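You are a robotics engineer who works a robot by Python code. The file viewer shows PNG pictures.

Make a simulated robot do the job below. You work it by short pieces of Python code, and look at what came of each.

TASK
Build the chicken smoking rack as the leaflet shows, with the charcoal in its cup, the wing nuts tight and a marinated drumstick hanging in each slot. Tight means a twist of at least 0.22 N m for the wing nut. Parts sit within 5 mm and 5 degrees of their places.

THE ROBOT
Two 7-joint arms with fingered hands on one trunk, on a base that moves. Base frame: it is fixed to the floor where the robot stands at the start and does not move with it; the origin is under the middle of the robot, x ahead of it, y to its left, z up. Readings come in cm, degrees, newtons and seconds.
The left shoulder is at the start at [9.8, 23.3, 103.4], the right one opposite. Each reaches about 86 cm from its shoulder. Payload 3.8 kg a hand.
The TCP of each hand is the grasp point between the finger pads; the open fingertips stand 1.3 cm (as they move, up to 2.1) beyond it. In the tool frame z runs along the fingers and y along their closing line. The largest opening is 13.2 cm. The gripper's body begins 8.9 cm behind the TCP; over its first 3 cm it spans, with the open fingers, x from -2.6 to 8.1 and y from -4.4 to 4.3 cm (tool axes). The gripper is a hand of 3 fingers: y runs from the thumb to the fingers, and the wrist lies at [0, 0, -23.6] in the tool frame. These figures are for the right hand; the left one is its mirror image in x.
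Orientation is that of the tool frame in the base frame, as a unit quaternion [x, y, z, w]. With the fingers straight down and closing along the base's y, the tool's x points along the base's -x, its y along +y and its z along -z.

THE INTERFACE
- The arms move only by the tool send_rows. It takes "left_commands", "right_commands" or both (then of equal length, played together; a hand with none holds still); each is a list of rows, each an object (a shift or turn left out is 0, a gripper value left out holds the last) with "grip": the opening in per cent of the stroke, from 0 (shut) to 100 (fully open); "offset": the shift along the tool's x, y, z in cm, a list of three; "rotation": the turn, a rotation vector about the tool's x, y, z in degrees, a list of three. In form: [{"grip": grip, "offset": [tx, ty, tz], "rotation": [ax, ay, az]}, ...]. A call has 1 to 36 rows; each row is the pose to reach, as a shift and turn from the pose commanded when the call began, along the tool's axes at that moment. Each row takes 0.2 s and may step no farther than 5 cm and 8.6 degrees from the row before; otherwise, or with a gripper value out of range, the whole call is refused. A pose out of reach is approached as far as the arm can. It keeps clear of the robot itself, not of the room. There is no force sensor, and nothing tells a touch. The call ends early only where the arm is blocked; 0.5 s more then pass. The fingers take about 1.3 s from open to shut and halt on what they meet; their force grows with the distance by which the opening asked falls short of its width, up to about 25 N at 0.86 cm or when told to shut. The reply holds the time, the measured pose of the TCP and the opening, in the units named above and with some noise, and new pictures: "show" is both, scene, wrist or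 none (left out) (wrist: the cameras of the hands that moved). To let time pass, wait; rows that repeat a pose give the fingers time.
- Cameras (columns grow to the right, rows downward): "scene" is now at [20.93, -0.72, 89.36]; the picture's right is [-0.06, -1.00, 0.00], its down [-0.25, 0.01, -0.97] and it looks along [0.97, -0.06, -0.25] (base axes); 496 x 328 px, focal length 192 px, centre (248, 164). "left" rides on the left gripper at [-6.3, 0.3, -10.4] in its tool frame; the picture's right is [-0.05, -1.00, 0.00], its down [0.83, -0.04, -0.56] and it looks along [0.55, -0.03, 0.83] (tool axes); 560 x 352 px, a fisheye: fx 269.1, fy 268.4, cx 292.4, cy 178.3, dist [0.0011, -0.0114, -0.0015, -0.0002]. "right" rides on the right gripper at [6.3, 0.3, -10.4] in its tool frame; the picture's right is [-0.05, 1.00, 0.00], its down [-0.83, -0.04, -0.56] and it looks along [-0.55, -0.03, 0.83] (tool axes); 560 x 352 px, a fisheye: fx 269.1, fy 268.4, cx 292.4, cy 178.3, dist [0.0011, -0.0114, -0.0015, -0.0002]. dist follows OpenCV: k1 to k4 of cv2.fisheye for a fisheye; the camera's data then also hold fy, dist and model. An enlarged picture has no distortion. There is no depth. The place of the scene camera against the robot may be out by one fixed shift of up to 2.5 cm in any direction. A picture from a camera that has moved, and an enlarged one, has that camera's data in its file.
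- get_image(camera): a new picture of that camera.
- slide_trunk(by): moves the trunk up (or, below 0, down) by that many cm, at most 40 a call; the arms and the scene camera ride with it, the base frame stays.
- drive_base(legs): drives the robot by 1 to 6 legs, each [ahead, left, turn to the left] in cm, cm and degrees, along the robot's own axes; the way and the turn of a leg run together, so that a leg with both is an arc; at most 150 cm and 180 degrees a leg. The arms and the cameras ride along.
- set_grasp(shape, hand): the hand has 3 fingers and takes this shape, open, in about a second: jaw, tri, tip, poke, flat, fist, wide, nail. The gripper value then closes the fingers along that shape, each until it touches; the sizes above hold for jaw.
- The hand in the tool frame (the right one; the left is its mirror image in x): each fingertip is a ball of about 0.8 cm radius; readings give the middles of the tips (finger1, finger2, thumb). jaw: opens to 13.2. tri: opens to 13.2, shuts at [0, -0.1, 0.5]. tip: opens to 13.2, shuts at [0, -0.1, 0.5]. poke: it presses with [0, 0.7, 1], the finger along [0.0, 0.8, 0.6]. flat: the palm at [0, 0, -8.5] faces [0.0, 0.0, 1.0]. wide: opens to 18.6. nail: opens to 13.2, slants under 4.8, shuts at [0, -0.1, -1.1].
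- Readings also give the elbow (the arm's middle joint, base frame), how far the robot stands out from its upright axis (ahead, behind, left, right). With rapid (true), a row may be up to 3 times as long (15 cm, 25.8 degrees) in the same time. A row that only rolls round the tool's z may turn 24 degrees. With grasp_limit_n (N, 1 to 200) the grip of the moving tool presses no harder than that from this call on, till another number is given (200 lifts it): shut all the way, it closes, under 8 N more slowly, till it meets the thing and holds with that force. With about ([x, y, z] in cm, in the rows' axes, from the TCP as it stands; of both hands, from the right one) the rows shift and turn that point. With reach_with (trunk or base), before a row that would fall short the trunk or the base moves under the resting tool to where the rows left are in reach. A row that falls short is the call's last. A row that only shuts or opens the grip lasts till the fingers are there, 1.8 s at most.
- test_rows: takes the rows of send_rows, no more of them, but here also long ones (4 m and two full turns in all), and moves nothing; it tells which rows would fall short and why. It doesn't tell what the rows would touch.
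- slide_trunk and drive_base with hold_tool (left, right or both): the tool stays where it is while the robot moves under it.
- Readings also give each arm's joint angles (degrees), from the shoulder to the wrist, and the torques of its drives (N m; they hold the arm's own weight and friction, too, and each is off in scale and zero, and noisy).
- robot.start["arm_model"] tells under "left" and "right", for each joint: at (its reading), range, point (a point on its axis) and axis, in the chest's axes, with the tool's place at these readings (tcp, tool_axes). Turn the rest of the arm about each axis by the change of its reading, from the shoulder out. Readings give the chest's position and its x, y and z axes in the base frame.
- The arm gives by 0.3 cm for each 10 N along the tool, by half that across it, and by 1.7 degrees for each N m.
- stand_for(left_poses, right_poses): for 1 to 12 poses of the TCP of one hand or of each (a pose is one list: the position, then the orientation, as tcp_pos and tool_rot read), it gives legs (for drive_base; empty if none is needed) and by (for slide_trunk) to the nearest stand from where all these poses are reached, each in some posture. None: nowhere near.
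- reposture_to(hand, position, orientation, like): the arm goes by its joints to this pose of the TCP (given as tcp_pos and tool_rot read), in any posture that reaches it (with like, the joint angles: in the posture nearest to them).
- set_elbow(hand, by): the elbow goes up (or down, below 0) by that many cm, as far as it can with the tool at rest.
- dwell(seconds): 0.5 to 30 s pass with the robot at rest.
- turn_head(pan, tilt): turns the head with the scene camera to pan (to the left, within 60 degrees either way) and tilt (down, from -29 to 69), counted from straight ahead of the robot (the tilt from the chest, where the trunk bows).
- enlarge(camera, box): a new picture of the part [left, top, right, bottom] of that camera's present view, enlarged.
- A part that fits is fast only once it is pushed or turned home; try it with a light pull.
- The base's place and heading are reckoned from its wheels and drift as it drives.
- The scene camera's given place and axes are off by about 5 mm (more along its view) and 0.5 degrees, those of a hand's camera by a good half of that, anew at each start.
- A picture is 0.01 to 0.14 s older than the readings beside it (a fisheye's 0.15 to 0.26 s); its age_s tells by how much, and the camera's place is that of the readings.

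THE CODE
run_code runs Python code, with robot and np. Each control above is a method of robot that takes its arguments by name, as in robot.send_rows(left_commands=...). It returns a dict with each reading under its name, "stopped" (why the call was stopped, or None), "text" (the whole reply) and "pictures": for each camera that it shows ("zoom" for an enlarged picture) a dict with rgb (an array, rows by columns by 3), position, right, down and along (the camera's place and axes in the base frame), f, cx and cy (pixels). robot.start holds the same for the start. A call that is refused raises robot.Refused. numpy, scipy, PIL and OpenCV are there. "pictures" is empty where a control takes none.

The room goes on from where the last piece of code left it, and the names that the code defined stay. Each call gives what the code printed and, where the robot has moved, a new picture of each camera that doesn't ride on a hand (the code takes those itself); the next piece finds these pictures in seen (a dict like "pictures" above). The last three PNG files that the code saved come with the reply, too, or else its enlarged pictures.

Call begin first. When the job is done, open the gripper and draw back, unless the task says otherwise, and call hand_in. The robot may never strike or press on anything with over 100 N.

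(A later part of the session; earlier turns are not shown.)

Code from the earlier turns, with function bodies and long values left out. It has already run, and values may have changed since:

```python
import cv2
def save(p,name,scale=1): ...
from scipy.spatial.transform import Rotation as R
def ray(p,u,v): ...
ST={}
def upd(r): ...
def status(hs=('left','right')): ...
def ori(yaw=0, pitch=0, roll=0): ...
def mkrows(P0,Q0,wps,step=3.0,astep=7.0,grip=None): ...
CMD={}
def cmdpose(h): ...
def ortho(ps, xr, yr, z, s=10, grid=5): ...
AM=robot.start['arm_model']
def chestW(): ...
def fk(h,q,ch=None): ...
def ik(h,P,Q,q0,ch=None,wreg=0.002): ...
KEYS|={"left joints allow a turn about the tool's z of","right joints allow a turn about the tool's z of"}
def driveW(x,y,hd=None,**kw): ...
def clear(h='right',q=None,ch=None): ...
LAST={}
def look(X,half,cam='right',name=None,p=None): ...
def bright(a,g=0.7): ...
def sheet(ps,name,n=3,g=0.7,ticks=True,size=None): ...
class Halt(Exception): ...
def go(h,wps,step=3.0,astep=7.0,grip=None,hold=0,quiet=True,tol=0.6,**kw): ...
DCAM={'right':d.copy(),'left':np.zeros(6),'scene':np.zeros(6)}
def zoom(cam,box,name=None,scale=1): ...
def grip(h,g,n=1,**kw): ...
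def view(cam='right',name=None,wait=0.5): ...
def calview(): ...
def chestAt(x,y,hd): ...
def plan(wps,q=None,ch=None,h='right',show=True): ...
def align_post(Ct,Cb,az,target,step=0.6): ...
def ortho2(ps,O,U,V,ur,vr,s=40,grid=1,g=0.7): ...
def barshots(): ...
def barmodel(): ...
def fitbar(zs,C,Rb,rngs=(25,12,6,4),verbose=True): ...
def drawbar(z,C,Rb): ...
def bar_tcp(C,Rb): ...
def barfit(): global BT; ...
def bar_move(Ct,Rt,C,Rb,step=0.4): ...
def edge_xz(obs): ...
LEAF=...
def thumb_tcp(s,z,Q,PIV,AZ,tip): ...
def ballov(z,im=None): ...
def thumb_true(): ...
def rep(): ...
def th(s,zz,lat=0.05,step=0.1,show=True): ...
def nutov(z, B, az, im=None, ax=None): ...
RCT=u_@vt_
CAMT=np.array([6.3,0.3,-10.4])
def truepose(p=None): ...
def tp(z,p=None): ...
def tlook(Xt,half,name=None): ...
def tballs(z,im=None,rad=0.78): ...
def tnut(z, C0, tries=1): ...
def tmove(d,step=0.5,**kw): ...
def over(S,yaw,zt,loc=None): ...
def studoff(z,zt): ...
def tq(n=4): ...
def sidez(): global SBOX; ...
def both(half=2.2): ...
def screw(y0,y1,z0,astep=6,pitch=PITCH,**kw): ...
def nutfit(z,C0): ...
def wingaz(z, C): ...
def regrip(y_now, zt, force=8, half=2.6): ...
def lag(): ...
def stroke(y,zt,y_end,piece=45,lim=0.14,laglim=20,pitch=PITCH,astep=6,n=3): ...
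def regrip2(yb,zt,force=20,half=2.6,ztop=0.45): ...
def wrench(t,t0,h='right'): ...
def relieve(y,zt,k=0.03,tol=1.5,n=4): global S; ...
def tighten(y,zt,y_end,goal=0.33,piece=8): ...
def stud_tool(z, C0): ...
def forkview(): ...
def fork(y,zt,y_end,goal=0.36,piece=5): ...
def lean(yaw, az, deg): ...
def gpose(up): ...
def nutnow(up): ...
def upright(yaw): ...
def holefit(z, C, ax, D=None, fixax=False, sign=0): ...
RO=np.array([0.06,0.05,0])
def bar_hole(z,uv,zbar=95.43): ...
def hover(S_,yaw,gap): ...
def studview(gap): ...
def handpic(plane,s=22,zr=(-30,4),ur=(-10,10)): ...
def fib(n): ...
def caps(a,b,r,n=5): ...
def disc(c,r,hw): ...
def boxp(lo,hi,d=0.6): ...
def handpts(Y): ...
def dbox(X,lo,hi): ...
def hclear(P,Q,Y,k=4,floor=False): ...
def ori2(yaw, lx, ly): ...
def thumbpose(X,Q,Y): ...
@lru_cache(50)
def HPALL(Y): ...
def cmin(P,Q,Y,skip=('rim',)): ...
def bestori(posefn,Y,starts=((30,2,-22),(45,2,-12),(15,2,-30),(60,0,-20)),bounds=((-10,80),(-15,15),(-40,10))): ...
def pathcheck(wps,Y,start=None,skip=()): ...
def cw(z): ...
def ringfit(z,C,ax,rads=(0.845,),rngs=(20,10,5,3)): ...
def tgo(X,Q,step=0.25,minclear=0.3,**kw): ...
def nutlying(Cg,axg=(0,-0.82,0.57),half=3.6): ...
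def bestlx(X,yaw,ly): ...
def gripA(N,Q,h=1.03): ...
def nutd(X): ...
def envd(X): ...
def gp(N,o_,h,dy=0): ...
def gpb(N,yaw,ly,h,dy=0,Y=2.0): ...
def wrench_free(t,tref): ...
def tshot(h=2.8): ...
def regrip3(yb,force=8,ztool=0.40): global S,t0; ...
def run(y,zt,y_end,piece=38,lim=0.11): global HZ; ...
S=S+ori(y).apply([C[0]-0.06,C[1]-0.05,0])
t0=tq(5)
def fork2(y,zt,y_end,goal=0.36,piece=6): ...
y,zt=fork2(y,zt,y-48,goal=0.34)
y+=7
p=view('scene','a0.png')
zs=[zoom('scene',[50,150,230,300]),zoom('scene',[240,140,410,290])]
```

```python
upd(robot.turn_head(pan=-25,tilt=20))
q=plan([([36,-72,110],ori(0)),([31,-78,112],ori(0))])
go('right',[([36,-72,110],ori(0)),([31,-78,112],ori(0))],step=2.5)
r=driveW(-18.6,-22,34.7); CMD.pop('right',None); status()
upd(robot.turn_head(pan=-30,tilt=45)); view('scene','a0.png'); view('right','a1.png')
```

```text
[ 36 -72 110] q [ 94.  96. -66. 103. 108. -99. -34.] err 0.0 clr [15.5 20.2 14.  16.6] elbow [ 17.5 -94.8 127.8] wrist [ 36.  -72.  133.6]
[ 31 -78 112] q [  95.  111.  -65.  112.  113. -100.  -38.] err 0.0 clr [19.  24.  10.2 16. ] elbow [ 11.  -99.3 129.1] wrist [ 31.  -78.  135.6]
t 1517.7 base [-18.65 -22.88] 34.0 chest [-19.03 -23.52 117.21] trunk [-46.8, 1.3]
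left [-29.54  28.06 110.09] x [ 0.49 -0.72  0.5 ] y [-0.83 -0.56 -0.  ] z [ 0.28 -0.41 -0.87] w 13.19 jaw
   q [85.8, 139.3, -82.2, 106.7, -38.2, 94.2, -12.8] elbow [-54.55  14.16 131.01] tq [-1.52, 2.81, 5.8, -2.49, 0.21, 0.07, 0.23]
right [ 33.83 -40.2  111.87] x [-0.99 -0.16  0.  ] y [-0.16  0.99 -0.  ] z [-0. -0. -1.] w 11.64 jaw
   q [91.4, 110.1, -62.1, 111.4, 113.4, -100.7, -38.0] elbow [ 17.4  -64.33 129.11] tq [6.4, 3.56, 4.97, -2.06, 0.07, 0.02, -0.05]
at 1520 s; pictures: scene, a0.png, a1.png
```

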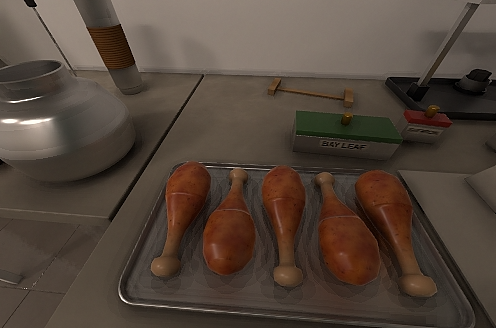

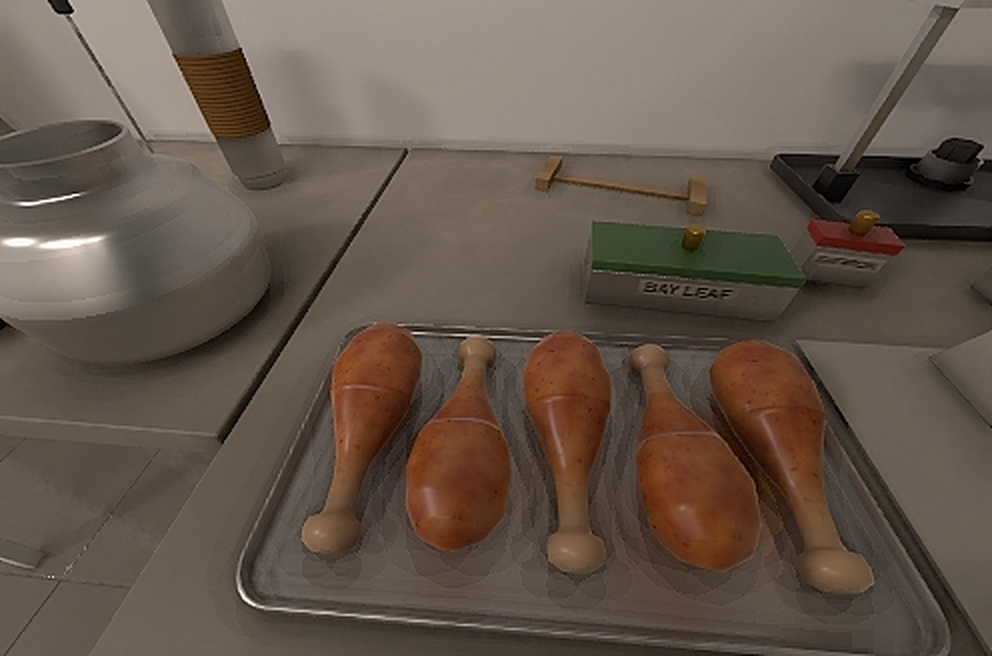

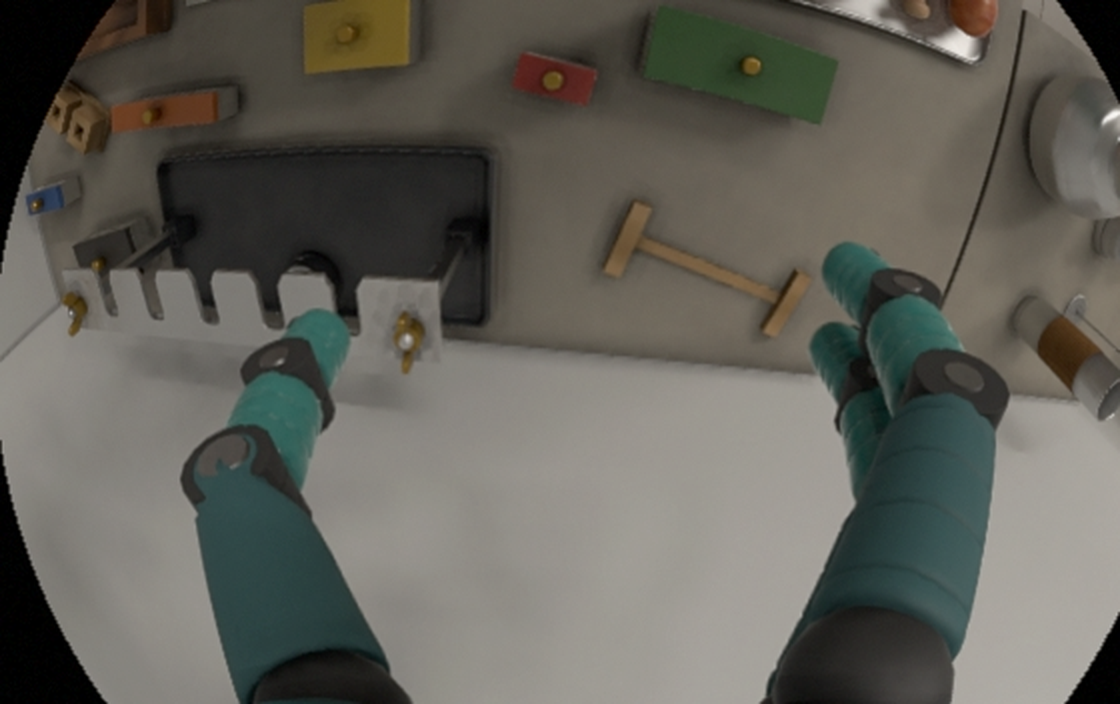

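```python
upd(robot.turn_head(pan=-10,tilt=10))
wps=[([30,-26,108],ori(-40)),([20,-19,97],ori(-90)),([13,-27,96],ori(-90))]
q=plan([([30,-26,108],ori(-40)),([22,-19,97],ori(-40)),([19,-19,95],ori(0))])
print(fk('left',ST['left_joint angles'],chestW())[2].round(1)); print(fk('right',ST['right_joint angles'],chestW())[2].round(1)); print(AM['left']['range'])
```

```text
[ 30 -26 108] q [ 96.  89. -65. 117. 110. -96.  36.] err 0.0 clr [14.7 19.4 10.2 15.1] elbow [ 25.4 -55.2 127.5] wrist [ 30.  -26.  131.6]
[ 22 -19  97] q [ 90.  73. -72. 128.  96. -85.  60.] err 0.0 clr [11.7 14.3 10.4 16.2] elbow [ 29.1 -48.  122.9] wrist [ 22.  -19.  120.6]
[ 19 -19  95] q [ 88.  70. -72. 133.  93. -84.  26.] err 0.0 clr [10.9 12.4 12.  14.3] elbow [ 29.5 -46.8 121.6] wrist [ 19.  -19.  118.6]
[[-27.1  -7.9 116.9]
 [-28.7  -1.3 118.3]
 [-36.8   2.5 122. ]
 [-54.3  14.1 130.8]
 [-49.9  23.  131.5]
 [-36.2  37.9 130.5]
 [-34.7  35.6 125.8]]
[[ -7.6 -36.7 116.9]
 [ -2.1 -40.5 118.5]
 [  3.1 -48.2 121.4]
 [ 17.5 -64.1 129. ]
 [ 24.3 -57.4 131.9]
 [ 34.  -40.  135.6]
 [ 33.9 -40.  130.1]]
[[-66.0, 170.0], [-23.0, 147.0], [-147.0, 147.0], [2.0, 144.0], [-164.0, 164.0], [-115.0, 115.0], [-172.0, 172.0]]
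at 1521 s; pictures: scene
```

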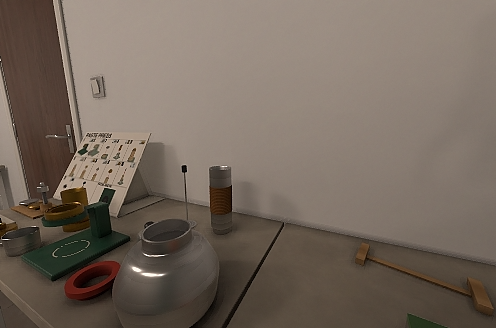

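```python
grip('right',60)
wps=[([30,-26,108],ori(-30)),([20,-16,97],ori(-70)),([17,-12,93],ori(-90))]; q=plan(wps+[([19,-22,97],ori(0)),([17,-26,93],ori(90))])
go('right',wps,step=2.5,hold=1)
view('right','a0.png'); pA=LAST['right']; zA=[look([12,yy,80.3],8) for yy in(-13.5,-19,-24.5,-30)]
go('right',[([21,-19,96],ori(-30)),([20,-22,96],ori(30)),([17,-26,93],ori(90))],step=2.5,hold=1)
view('right','a1.png'); pB=LAST['right']; zB=[look([12,yy,80.3],8) for yy in(-8,-13.5,-19,-24.5)]
save(np.hstack([ortho([pA]+zA,(2,23),(-36,-3),80.3,s=25),ortho([pB]+zB,(2,23),(-36,-3),80.3,s=25)]),'s.png')
```

```text
[ 30 -26 108] q [ 96.  89. -65. 117. 110. -96.  26.] err 0.0 clr [14.7 19.4 10.2 14.9] elbow [ 25.4 -55.2 127.4] wrist [ 30.  -26.  131.6]
[ 20 -16  97] q [ 94.  67. -74. 127.  96. -85.  95.] err 0.0 clr [11.8 14.7 10.6 17. ] elbow [ 29.8 -44.2 123. ] wrist [ 20.  -16.  120.6]
[ 17 -12  93] q [ 92.  56. -77. 124.  90. -83. 122.] err 0.0 clr [10.2 12.9 17.  24.7] elbow [ 30.2 -38.6 120.3] wrist [ 17.  -12.  116.6]
[ 19 -22  97] q [ 90.  77. -72. 137.  97. -84.  24.] err 0.0 clr [10.5 12.9  9.  11.9] elbow [ 28.4 -50.2 123.6] wrist [ 19.  -22.  120.6]
[ 17 -26  93] q [  44.   60.  -25.  143.   83. -114.  -67.] err 0.39 clr [-1.7  1.6  5.2  0.5] elbow [ 25.4 -52.  104.9] wrist [ 17.4 -25.7 116.6]
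at 1534 s; pictures: scene, a0.png, a1.png, s.png
```

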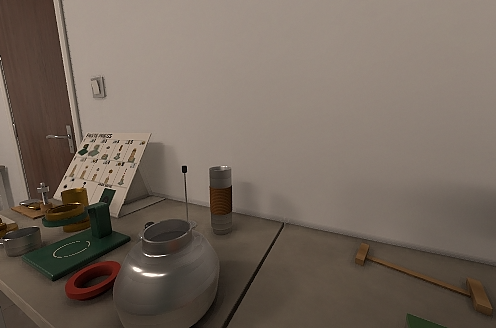

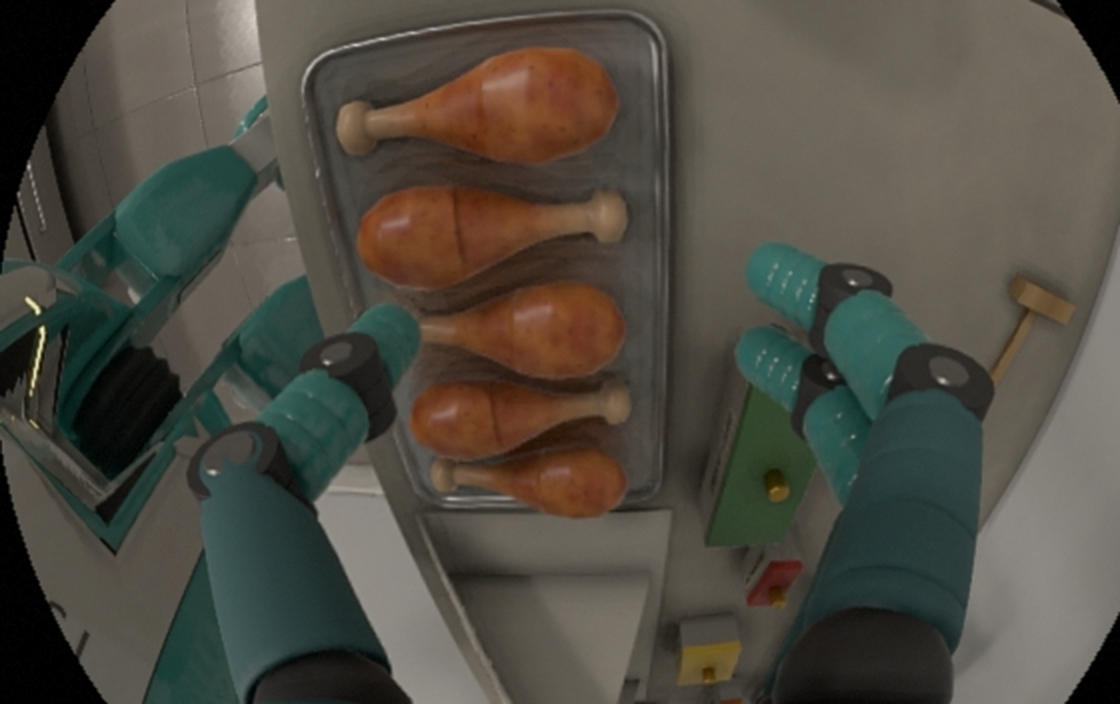

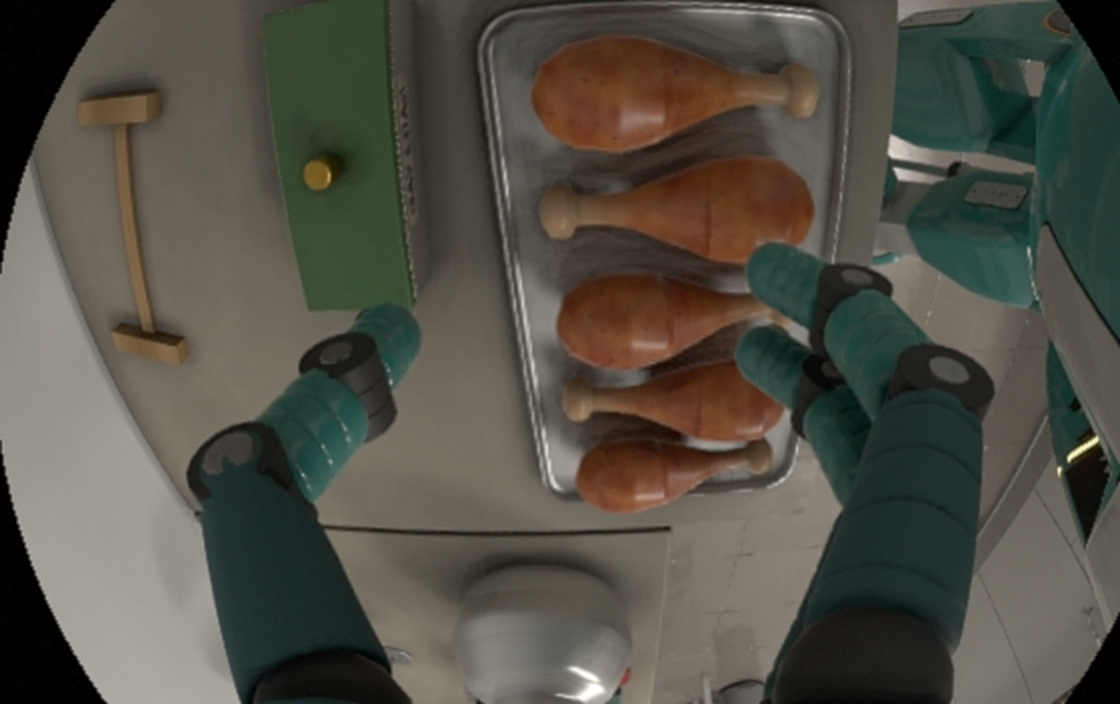

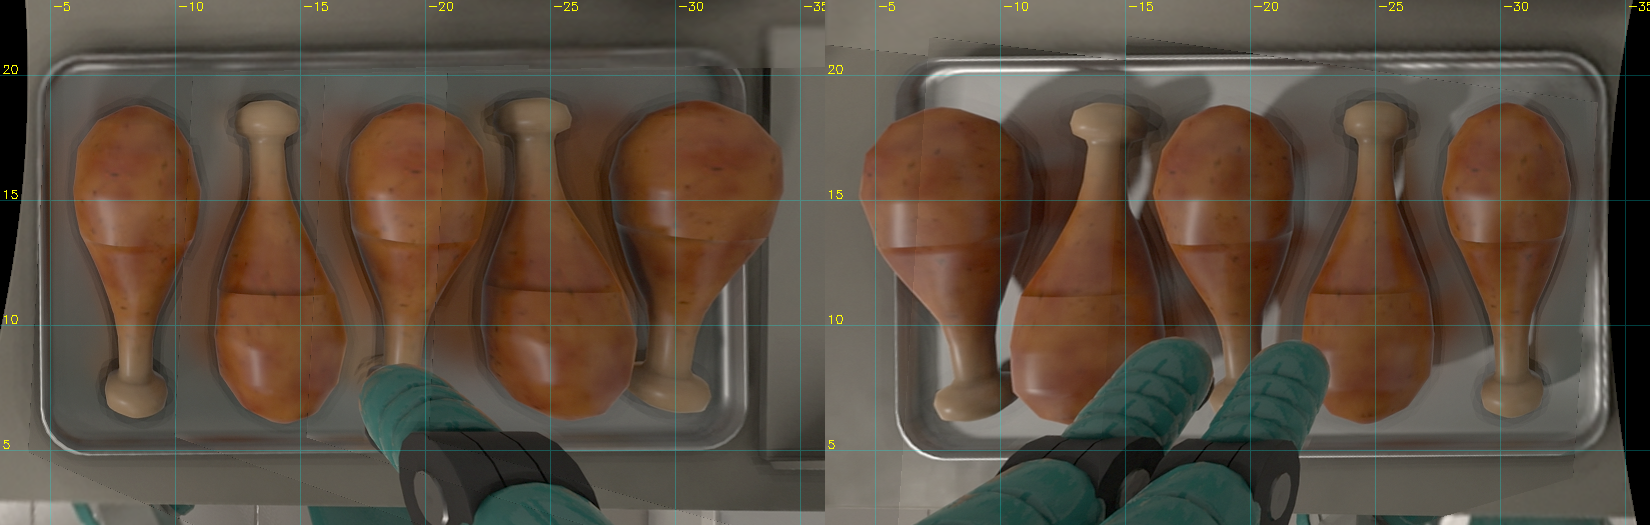

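```python
status(['right']); print(clear())
upd(robot.turn_head(pan=-60,tilt=20)); view('scene','a0.png')
```

```text
t 1534.4 base [-18.66 -22.83] 34.0 chest [-19.16 -23.36 117.36] trunk [-46.8, 1.3]
right [ 16.97 -26.16  93.04] x [-0.01 -1.    0.  ] y [-1.    0.01 -0.  ] z [ 0. -0. -1.] w 7.72 jaw
   q [44.5, 60.7, -26.2, 143.7, 82.9, -113.0, -65.9] elbow [ 25.4  -52.27 105.23] tq [7.86, -0.31, 3.96, 0.73, -0.03, -0.2, 0.05]
[-1.34  1.73  5.02  0.34]
at 1536 s; pictures: scene, a0.png
```

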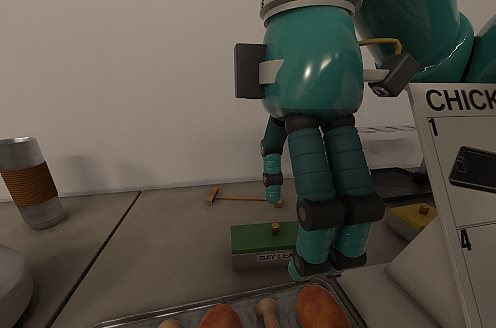

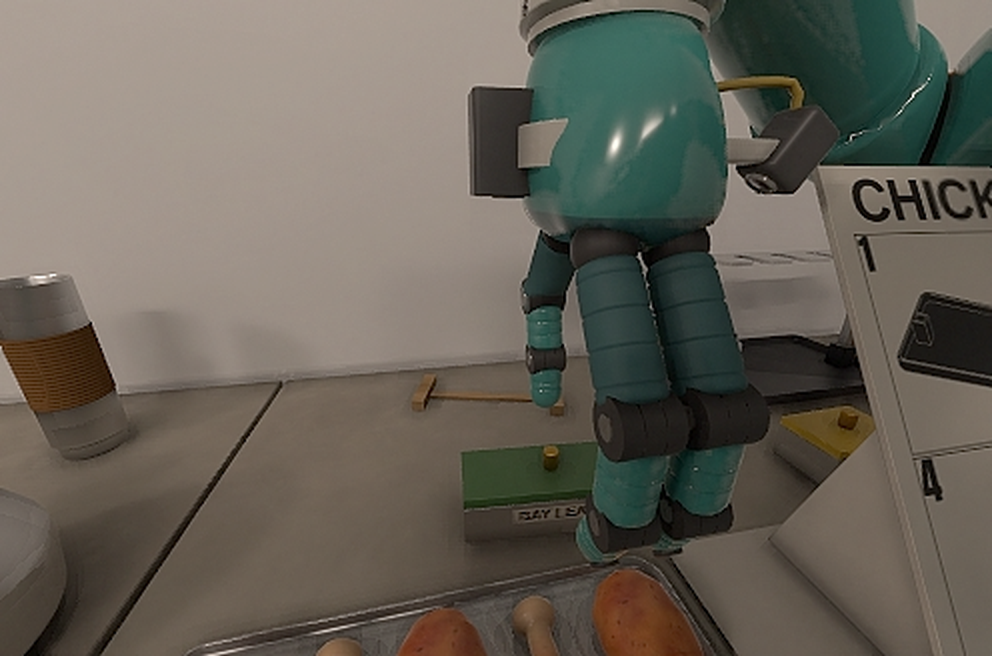

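```python
Pc,Qc=cmdpose('right')
for tgt in ([19,-24,95],[19,-23,93],[17,-22,94],[20,-25,97]):
    print(tgt); q=np.array(ST['right_joint angles'],float)
    for k in (0.25,0.5,0.75,1.0):
        q,e=ik('right',Pc+k*(np.array(tgt)-Pc),Qc,q,chestW()); print('  ',k,q.round(),round(e,2),clear('right',q).round(1),fk('right',q,chestW())[2][3].round(1))
print(LEAF.min(0),LEAF.max(0))
p=LAST['scene']; zoom('scene',[380,20,496,120],'s.png',2)
```

```text
[19, -24, 95]
   0.25 [  46.   60.  -26.  142.   84. -113.  -67.] 0.0 [-1.1  2.1  5.5  0.8] [ 25.6 -51.9 105.7]
   0.5 [  47.   60.  -26.  141.   84. -114.  -67.] 0.0 [-0.8  2.6  6.   1.2] [ 25.9 -51.4 105.9]
   0.75 [  48.   60.  -26.  140.   85. -114.  -68.] 0.0 [-0.5  3.1  6.5  1.7] [ 26.2 -50.8 106.3]
   1.0 [  50.   60.  -27.  138.   86. -114.  -68.] 0.0 [-0.   3.6  7.   2.3] [ 26.5 -50.4 106.7]
[19, -23, 93]
   0.25 [  45.   60.  -27.  142.   82. -113.  -67.] 0.0 [-1.3  1.9  5.8  1. ] [ 25.5 -51.8 105.4]
   0.5 [  47.   59.  -28.  140.   82. -113.  -68.] 0.0 [-1.4  2.1  6.5  1.8] [ 25.7 -51.1 105.3]
   0.75 [  48.   58.  -28.  139.   81. -113.  -68.] 0.0 [-1.3  2.3  7.3  2.6] [ 25.9 -50.4 105.2]
   1.0 [  49.   57.  -29.  137.   81. -114.  -69.] 0.0 [-1.3  2.5  8.   3.3] [ 26.1 -49.7 105.2]
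[17, -22, 94]
   0.25 [  46.   59.  -27.  143.   83. -114.  -65.] 0.0 [-1.4  1.9  6.   1.3] [ 25.7 -51.2 105.3]
   0.5 [  49.   58.  -29.  141.   83. -114.  -64.] 0.0 [-1.1  2.2  7.   2.4] [ 26.1 -49.9 105.4]
   0.75 [  51.   57.  -31.  140.   83. -114.  -63.] 0.0 [-0.9  2.6  8.   3.3] [ 26.6 -48.8 105.6]
   1.0 [  53.   55.  -32.  139.   83. -114.  -63.] 0.0 [-0.6  3.   9.   4.3] [ 26.9 -47.6 105.8]
[20, -25, 97]
   0.25 [  46.   61.  -25.  142.   85. -113.  -67.] 0.0 [-0.8  2.5  5.3  0.5] [ 25.7 -52.2 106.1]
   0.5 [  47.   61.  -24.  141.   87. -114.  -68.] 0.0 [-0.2  3.2  5.5  0.8] [ 26.  -51.9 106.7]
   0.75 [  49.   62.  -24.  139.   88. -114.  -69.] 0.0 [0.6 4.  5.8 1.5] [ 26.4 -51.7 107.6]
   1.0 [  51.   63.  -24.  138.   90. -114.  -69.] 0.0 [1.3 4.9 6.1 2.4] [ 26.8 -51.5 108.5]
[  2.5 -78.4  78.3] [ 18.31 -35.5  104.49]
at 1536 s; pictures: s.png
```

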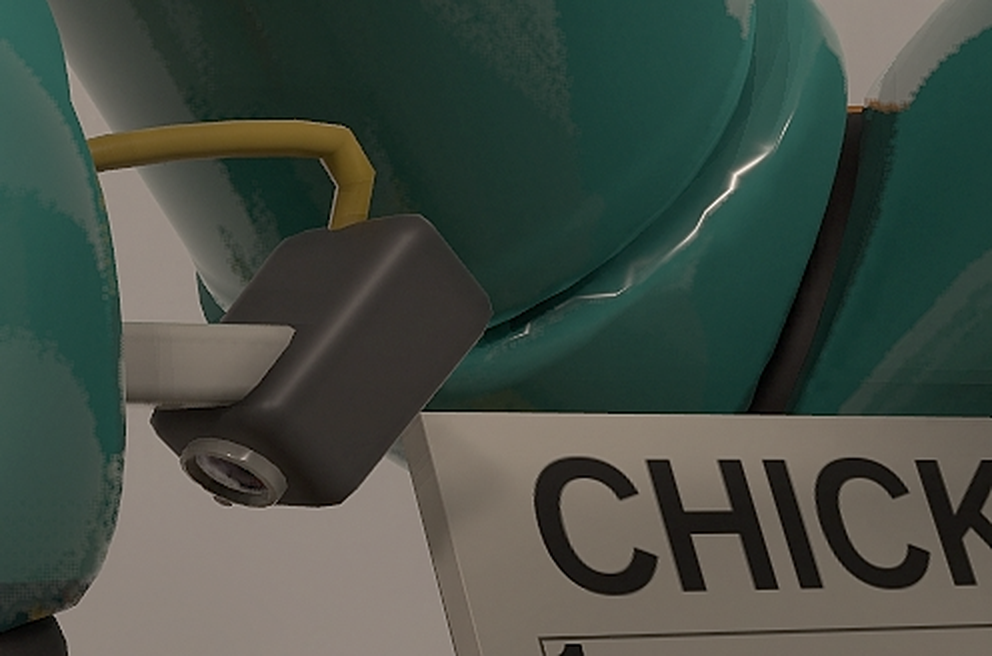

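```python
za=zoom('scene',[390,60,470,140]); pa=LAST['scene']
go('right',[([20,-23.5,98],Qc),([23,-22,102],Qc)],step=1.0,hold=1); print(clear())
upd(robot.set_elbow(hand='right',by=18)); status(['right']); print(clear())
pb=view('scene'); zb=zoom('scene',[390,60,470,140]); print(pa['position'],pb['position'],pa['along'],pb['along'])
save(np.hstack([bright(za['rgb']),bright(zb['rgb'])]),'s.png',2)
```

```text
[ 8.85 13.03  9.87  8.77]
t 1541.7 base [-18.65 -22.83] 34.0 chest [-19.36 -23.61 117.67] trunk [-46.8, 1.3]
right [ 23.12 -21.98 102.01] x [ 0. -1. -0.] y [-1. -0.  0.] z [-0.  0. -1.] w 7.72 jaw
   q [134.0, 78.4, -119.4, 128.2, 111.7, -66.5, -83.5] elbow [ 23.63 -49.74 136.31] tq [10.32, -1.23, 4.23, -2.05, 0.03, 0.01, -0.02]
[19.67 20.66  9.84  8.77]
[  2.   -19.47 105.71] [  2.15 -19.45 106.21] [ 0.92 -0.19 -0.34] [ 0.92 -0.19 -0.34]
at 1542 s; pictures: scene, s.png
```

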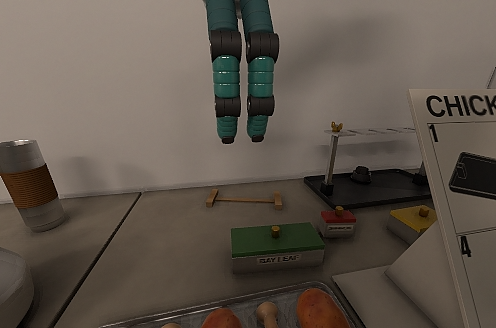

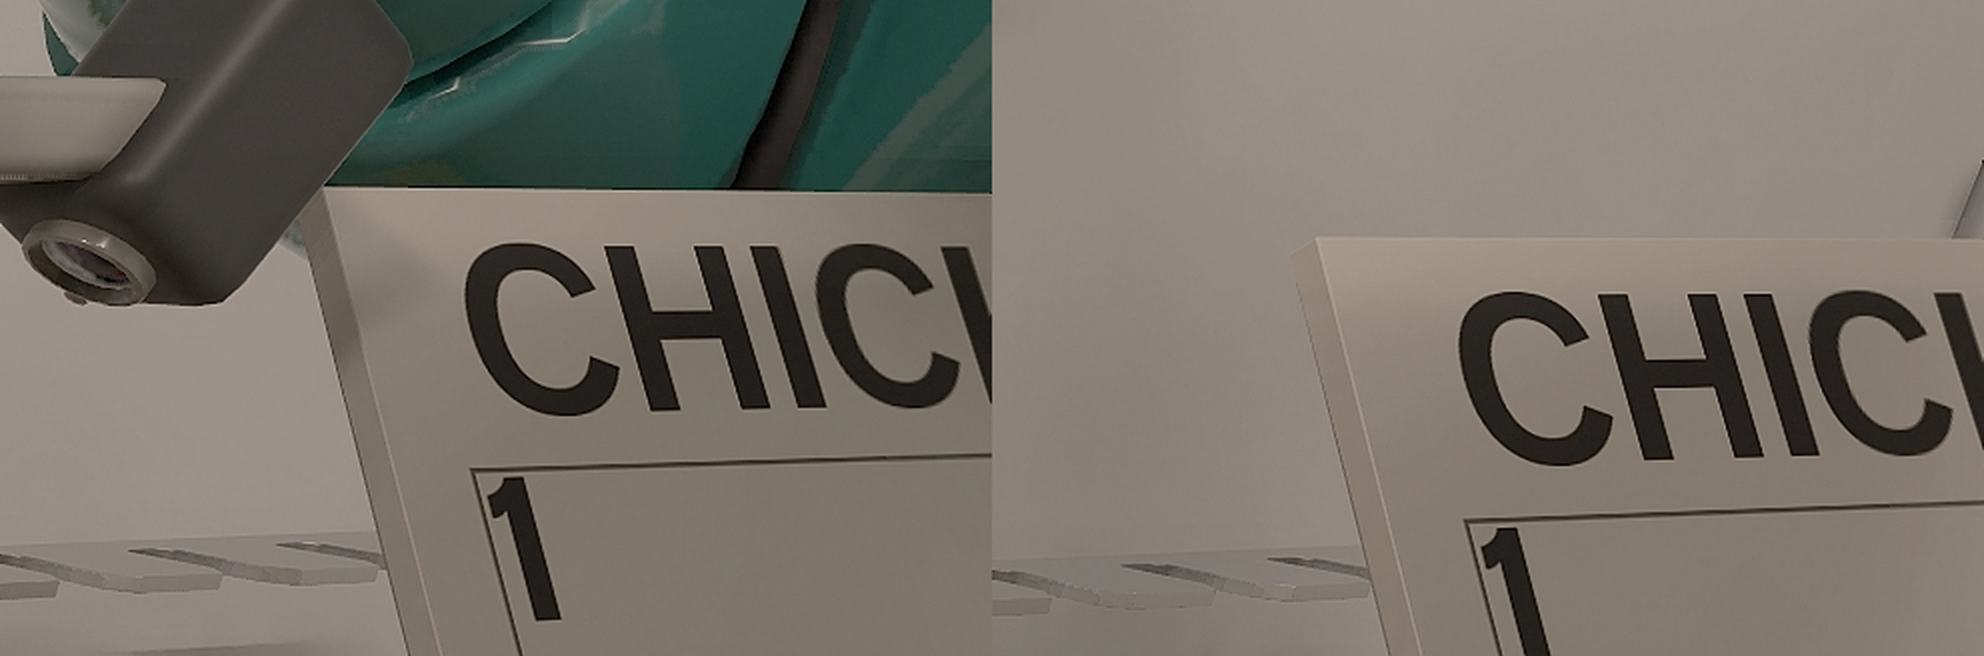

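```python
def ony(p,u,v,y):
    o,d=ray(p,u,v); return o+d*(y-o[1])/d[1]
print(ony(za,162.5,93,-35.5),ony(zb,162.5,119,-35.5))
def safe(wps,h='right',lim=3.0,q=None,ch=None,verbose=False):
    # dry run by inverse kinematics; refuses when the arm would come near the leaflet, a joint limit or out of reach
    q=np.array(ST[h+'_joint angles'] if q is None else q,float); ch=ch or chestW(); P0,Q0=cmdpose(h); cm=np.full(4,99.); rg=np.array(AM[h]['range']); jm=99
    for P,Q in wps:
        for Pi,Qi in mkrows(P0,Q0,[(np.asarray(P,float),Q)],3,10):
            q,e=ik(h,Pi,Qi,q,ch); cm=np.minimum(cm,clear(h,q,ch)); jm=min(jm,np.min(np.minimum(q-rg[:,0],rg[:,1]-q)))
            if e>0.2: raise Halt(f'out of reach near {Pi} {q.round()}')
        P0,Q0=np.asarray(P,float),Q
        if verbose: print(np.round(P,1),q.round(),clear(h,q,ch).round(1),'elbow',fk(h,q,ch)[2][3].round(1))
    if cm.min()<lim or jm<2.5: raise Halt(f'too near: leaflet {cm.round(1)}, joint margin {jm:.1f}')
    return q
def sgo(h,wps,lim=3.0,**kw):
    safe(wps,h,lim); return go(h,wps,**kw)
z=zB[3]; save(ortho([pB]+zB,(4,21),(-33.5,-22),79.8,s=60,grid=1),'s.png')
```

```text
[ 15.71 -35.5  106.63] [ 15.74 -35.5  106.63]
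at 1542 s; pictures: s.png
```

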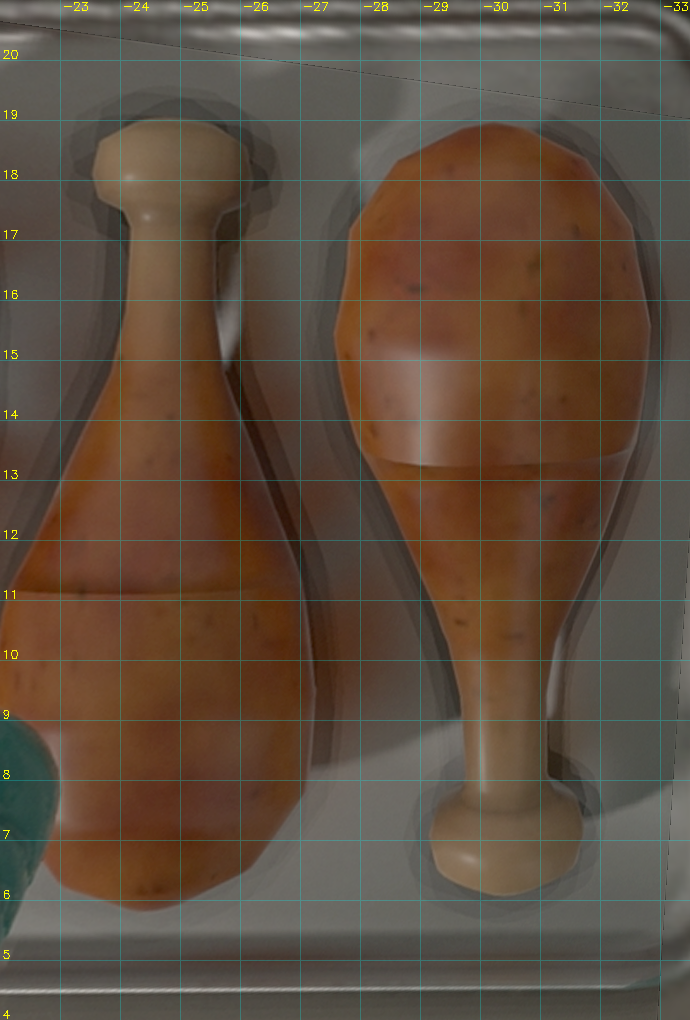

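```python
def frame(xa,za):
    za=np.array(za,float); za/=np.linalg.norm(za); xa=np.array(xa,float); xa-=za*(xa@za); xa/=np.linalg.norm(xa)
    return R.from_matrix(np.stack([xa,np.cross(za,xa),za],1))
def azv_(a): return np.array([np.cos(np.radians(a)),np.sin(np.radians(a)),0])
st=(-24,-35,25); ch=chestAt(*st)
HO=np.array([26,-24,98.])
print('left, knob away'); q0=ST['left_joint angles']
q=plan([([0,5,104],ori(0)),([10,-13.5,92],ori(0)),([9.4,-13.5,80.9],ori(0,-8)),([12,-13.5,95],ori(0)),([20,-18,97],ori(-30,45)),(HO,frame([0,0,-1],azv_(-45)))],ch=ch,h='left')
print('left, knob near')
q=plan([([14,-8,94],ori(0)),([15.4,-8.4,80.9],ori(0,8)),([16,-10,96],ori(0)),([20,-16,98],ori(-30,45)),([23,-20,98],ori(-45,90)),([23,-20,98],ori(-45,90,90)),(HO,frame([0,0,1],azv_(-45)))],q=q,ch=ch,h='left')
print('right')
q=plan([([32,-40,110],ori(-90)),(HO+[0,0,9],ori(-90)),([34,-40,104],ori(-90)),([37,-53.5,97.5],ori(-90)),([44.8,-53.5,97.5],ori(-90)),([37,-76,97.5],ori(-90)),([44.8,-76,97.5],ori(-90))],ch=ch)
```

```text
left, knob away
[  0   5 104] q [ 96.  83. -73. 119. -74.  89. -57.] err 0.0 clr [49.8 45.6 38.9 40.4] elbow [-26.6  18.6 127.2] wrist [ -0.    5.  127.6]
[ 10.  -13.5  92. ] q [ 95.  44. -81. 108. -90.  81. -31.] err 0.0 clr [47.8 21.5 17.5 19. ] elbow [ -7.8  10.1 120.3] wrist [ 10.  -13.5 115.6]
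[  9.4 -13.5  80.9] q [ 86.  35. -88.  96. -93.  78. -37.] err 0.0 clr [44.6 18.  17.5 19.1] elbow [ -6.2   7.7 113.6] wrist [ 12.7 -13.5 104.3]
[ 12.  -13.5  95. ] q [ 97.  43. -79. 104. -86.  84. -34.] err 0.0 clr [45.8 18.7 17.5 19. ] elbow [ -7.1   9.3 121.7] wrist [ 12.  -13.5 118.6]
[ 20 -18  97] q [  84.   52.  -74.  118. -124.   47.  -49.] err 0.0 clr [48.3 23.4 13.8 16.5] elbow [-12.5  14.1 116.7] wrist [  5.5  -9.6 113.7]
[ 26. -24.  98.] q [  60.   39.  -66.   97. -149.   -7.  -60.] err 0.0 clr [46.5 24.1 10.7 15.9] elbow [-14.4  10.4 102.4] wrist [ 9.3 -7.3 98. ]
left, knob near
[14 -8 94] q [ 93.  46. -76.  98. -89.  86. -44.] err 0.0 clr [48.2 25.6 11.9 16.9] elbow [ -8.8  11.2 119.8] wrist [ 14.   -8.  117.6]
[15.4 -8.4 80.9] q [  81.   42.  -83.   97. -108.   70.  -40.] err 0.0 clr [47.  23.1 22.6 24.6] elbow [ -9.3  10.8 112.5] wrist [ 12.1  -8.4 104.3]
[ 16 -10  96] q [ 95.  42. -74.  93. -87.  88. -44.] err 0.0 clr [47.2 23.  21.  22.9] elbow [ -6.9   9.2 120.5] wrist [ 16.  -10.  119.6]
[ 20 -16  98] q [  80.   54.  -68.  118. -119.   50.  -57.] err 0.0 clr [48.3 25.7 15.6 18.6] elbow [-14.   15.  115.3] wrist [  5.5  -7.6 114.7]
[ 23 -20  98] q [  59.   48.  -69.  102. -139.  -11.  -68.] err 0.0 clr [48.8 28.5 12.7 19.1] elbow [-17.4  13.6 104.7] wrist [ 6.3 -3.3 98. ]
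[ 23 -20  98] q [  71.   50.  -84.  102. -109.  -21.   -1.] err 0.0 clr [48.8 28.5 12.7 21.1] elbow [-15.   14.3 109.5] wrist [ 6.3 -3.3 98. ]
[ 26. -24.  98.] q [ 78.  43. -91.  97. -95. -24.  80.] err 0.0 clr [47.2 24.1 10.7 17.1] elbow [-10.4  11.3 110.7] wrist [ 9.3 -7.3 98. ]
right
[ 32 -40 110] q [ 146.   63. -141.   90.  136.  -70.   51.] err 0.0 clr [24.7 17.3 -3.8  5.9] elbow [ 12.3 -61.  141.7] wrist [ 32.  -40.  133.6]
[ 26. -24. 107.] q [ 141.   42. -132.   85.  144.  -65.   65.] err 0.0 clr [26.6 24.9  7.4 17.3] elbow [ 12.5 -48.5 141.3] wrist [ 26.  -24.  130.6]
[ 34 -40 104] q [ 138.   61. -141.   89.  135.  -63.   49.] err 0.0 clr [25.4 23.   7.7 15.3] elbow [ 14.5 -59.5 139.2] wrist [ 34.  -40.  127.6]
[ 37.  -53.5  97.5] q [ 131.   76. -146.   89.  127.  -59.   37.] err 0.0 clr [23.4 19.5 11.9 15.4] elbow [ 14.6 -67.6 135.1] wrist [ 37.  -53.5 121.1]
[ 44.8 -53.5  97.5] q [ 118.   66. -138.   63.  136.  -66.   24.] err 0.0 clr [19.9 20.4 18.1 19.8] elbow [ 18.2 -62.9 131.2] wrist [ 44.8 -53.5 121.1]
[ 37.  -76.   97.5] q [ 129.   99. -146.   76.  119.  -69.   10.] err 0.0 clr [20.8 17.1 14.2 16. ] elbow [  8.6 -78.5 130.2] wrist [ 37.  -76.  121.1]
[ 44.8 -76.   97.5] q [ 107.   81. -136.   45.  139.  -74.   -5.] err 0.0 clr [17.6 17.4 18.1 19.8] elbow [ 15.9 -71.4 127.4] wrist [ 44.8 -76.  121.1]
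at 1542 s; pictures: none, as the robot has not moved
```

```python
status()
print(DCAM, CAMT, RCT, RO, HO, KEYS)
print(robot.start['arm_model']['left'])
print(CMD.keys())
print(ST.keys())
```

```text
t 1542.2 base [-18.65 -22.83] 34.0 chest [-19.37 -23.61 117.66] trunk [-46.8, 1.3]
left [-29.61  28.25 110.03] x [ 0.49 -0.71  0.5 ] y [-0.82 -0.57 -0.  ] z [ 0.28 -0.41 -0.87] w 13.19 jaw
   q [85.3, 138.3, -82.9, 106.7, -38.7, 93.6, -12.6] elbow [-54.25  14.23 131.21] tq [-0.99, 2.81, 6.03, -2.6, 0.22, 0.26, 0.21]
right [ 23.09 -22.   102.  ] x [ 0. -1. -0.] y [-1. -0.  0.] z [-0.  0. -1.] w 7.72 jaw
   q [133.9, 78.4, -119.4, 128.3, 111.7, -66.5, -83.4] elbow [ 23.7  -49.96 136.35] tq [10.82, -0.6, 4.35, -2.07, -0.05, -0.1, 0.01]
{'right': array([ 0.14, -0.12, -0.13, -0.09,  0.02,  0.24]), 'left': array([0., 0., 0., 0., 0., 0.]), 'scene': array([0., 0., 0., 0., 0., 0.])} [  6.3   0.3 -10.4] [[-0.05 -0.83 -0.55]
 [ 1.   -0.04 -0.03]
 [-0.   -0.56  0.83]] [0.06 0.05 0.  ] [ 26. -24.  98.] {'right_elbow', 'left_grip_width', 'pictures', 'time_s', 'left_joint torques', 'stands out', 'left_joint angles', 'right_joint angles', 'chest axes', 'trunk travel left (down, up)', 'text', 'right_tool_rot', 'chest position', 'right_shape', 'right_joint torques', 'left_shape', 'robot x, y, heading', 'stopped', "left joints allow a turn about the tool's z of", 'left_elbow', 'left_tool_rot', 'right_tcp_pos', 'left_tcp_pos', 'left_fingertips', 'right_fingertips', "right joints allow a turn about the tool's z of", 'right_grip_width', 'head pan, tilt'}
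{'at': [129.82, 66.37, -51.44, 108.97, -60.99, 115.16, -7.96], 'range': [[-66.0, 170.0], [-23.0, 147.0], [-147.0, 147.0], [2.0, 144.0], [-164.0, 164.0], [-115.0, 115.0], [-172.0, 172.0]], 'point': [[2.0, 17.39, 0.0], [3.57, 23.3, 3.2], [8.42, 29.1, 9.23], [19.92, 40.43, 25.28], [20.32, 32.85, 31.75], [18.07, 14.71, 40.44], [20.9, 14.71, 35.72]], 'axis': [[0.0, -0.9553, -0.2955], [-0.6404, -0.227, 0.7337], [-0.5021, -0.5992, -0.6236], [0.8631, -0.3011, -0.4056], [0.1109, 0.8963, -0.4293], [0.8495, 0.1387, 0.509], [-0.514, 0.0001, 0.8578]], 'slides': [False, False, False, False, False, False, False], 'tcp': [30.22, 14.71, 20.17], 'tool_axes': [[-0.8578, -0.0002, -0.514], [-0.0001, 1.0, -0.0002], [0.514, -0.0001, -0.8578]]}
dict_keys(['right'])
dict_keys(['time_s', 'left_tcp_pos', 'left_tool_rot', 'left_grip_width', 'left_shape', 'left_fingertips', 'left_joint angles', 'left_joint torques', 'left_elbow', 'right_tcp_pos', 'right_tool_rot', 'right_grip_width', 'right_shape', 'right_fingertips', 'right_joint angles', 'right_joint torques', 'right_elbow', 'trunk travel left (down, up)', 'robot x, y, heading', 'stands out', 'chest position', 'chest axes', 'head pan, tilt', 'right hand out of reach, approached as far as the arm can', "right joints allow a turn about the tool's z of", "left joints allow a turn about the tool's z of", 'cut short'])
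at 1542 s; pictures: none, as the robot has not moved
```

```python
p=view('right','r.png'); s=view('scene','s0.png',wait=0)
r=upd(robot.turn_head(pan=-25,tilt=40)); s=view('scene','s1.png',wait=0.5)
```

```text
at 1544 s; pictures: scene, r.png, s0.png, s1.png
```

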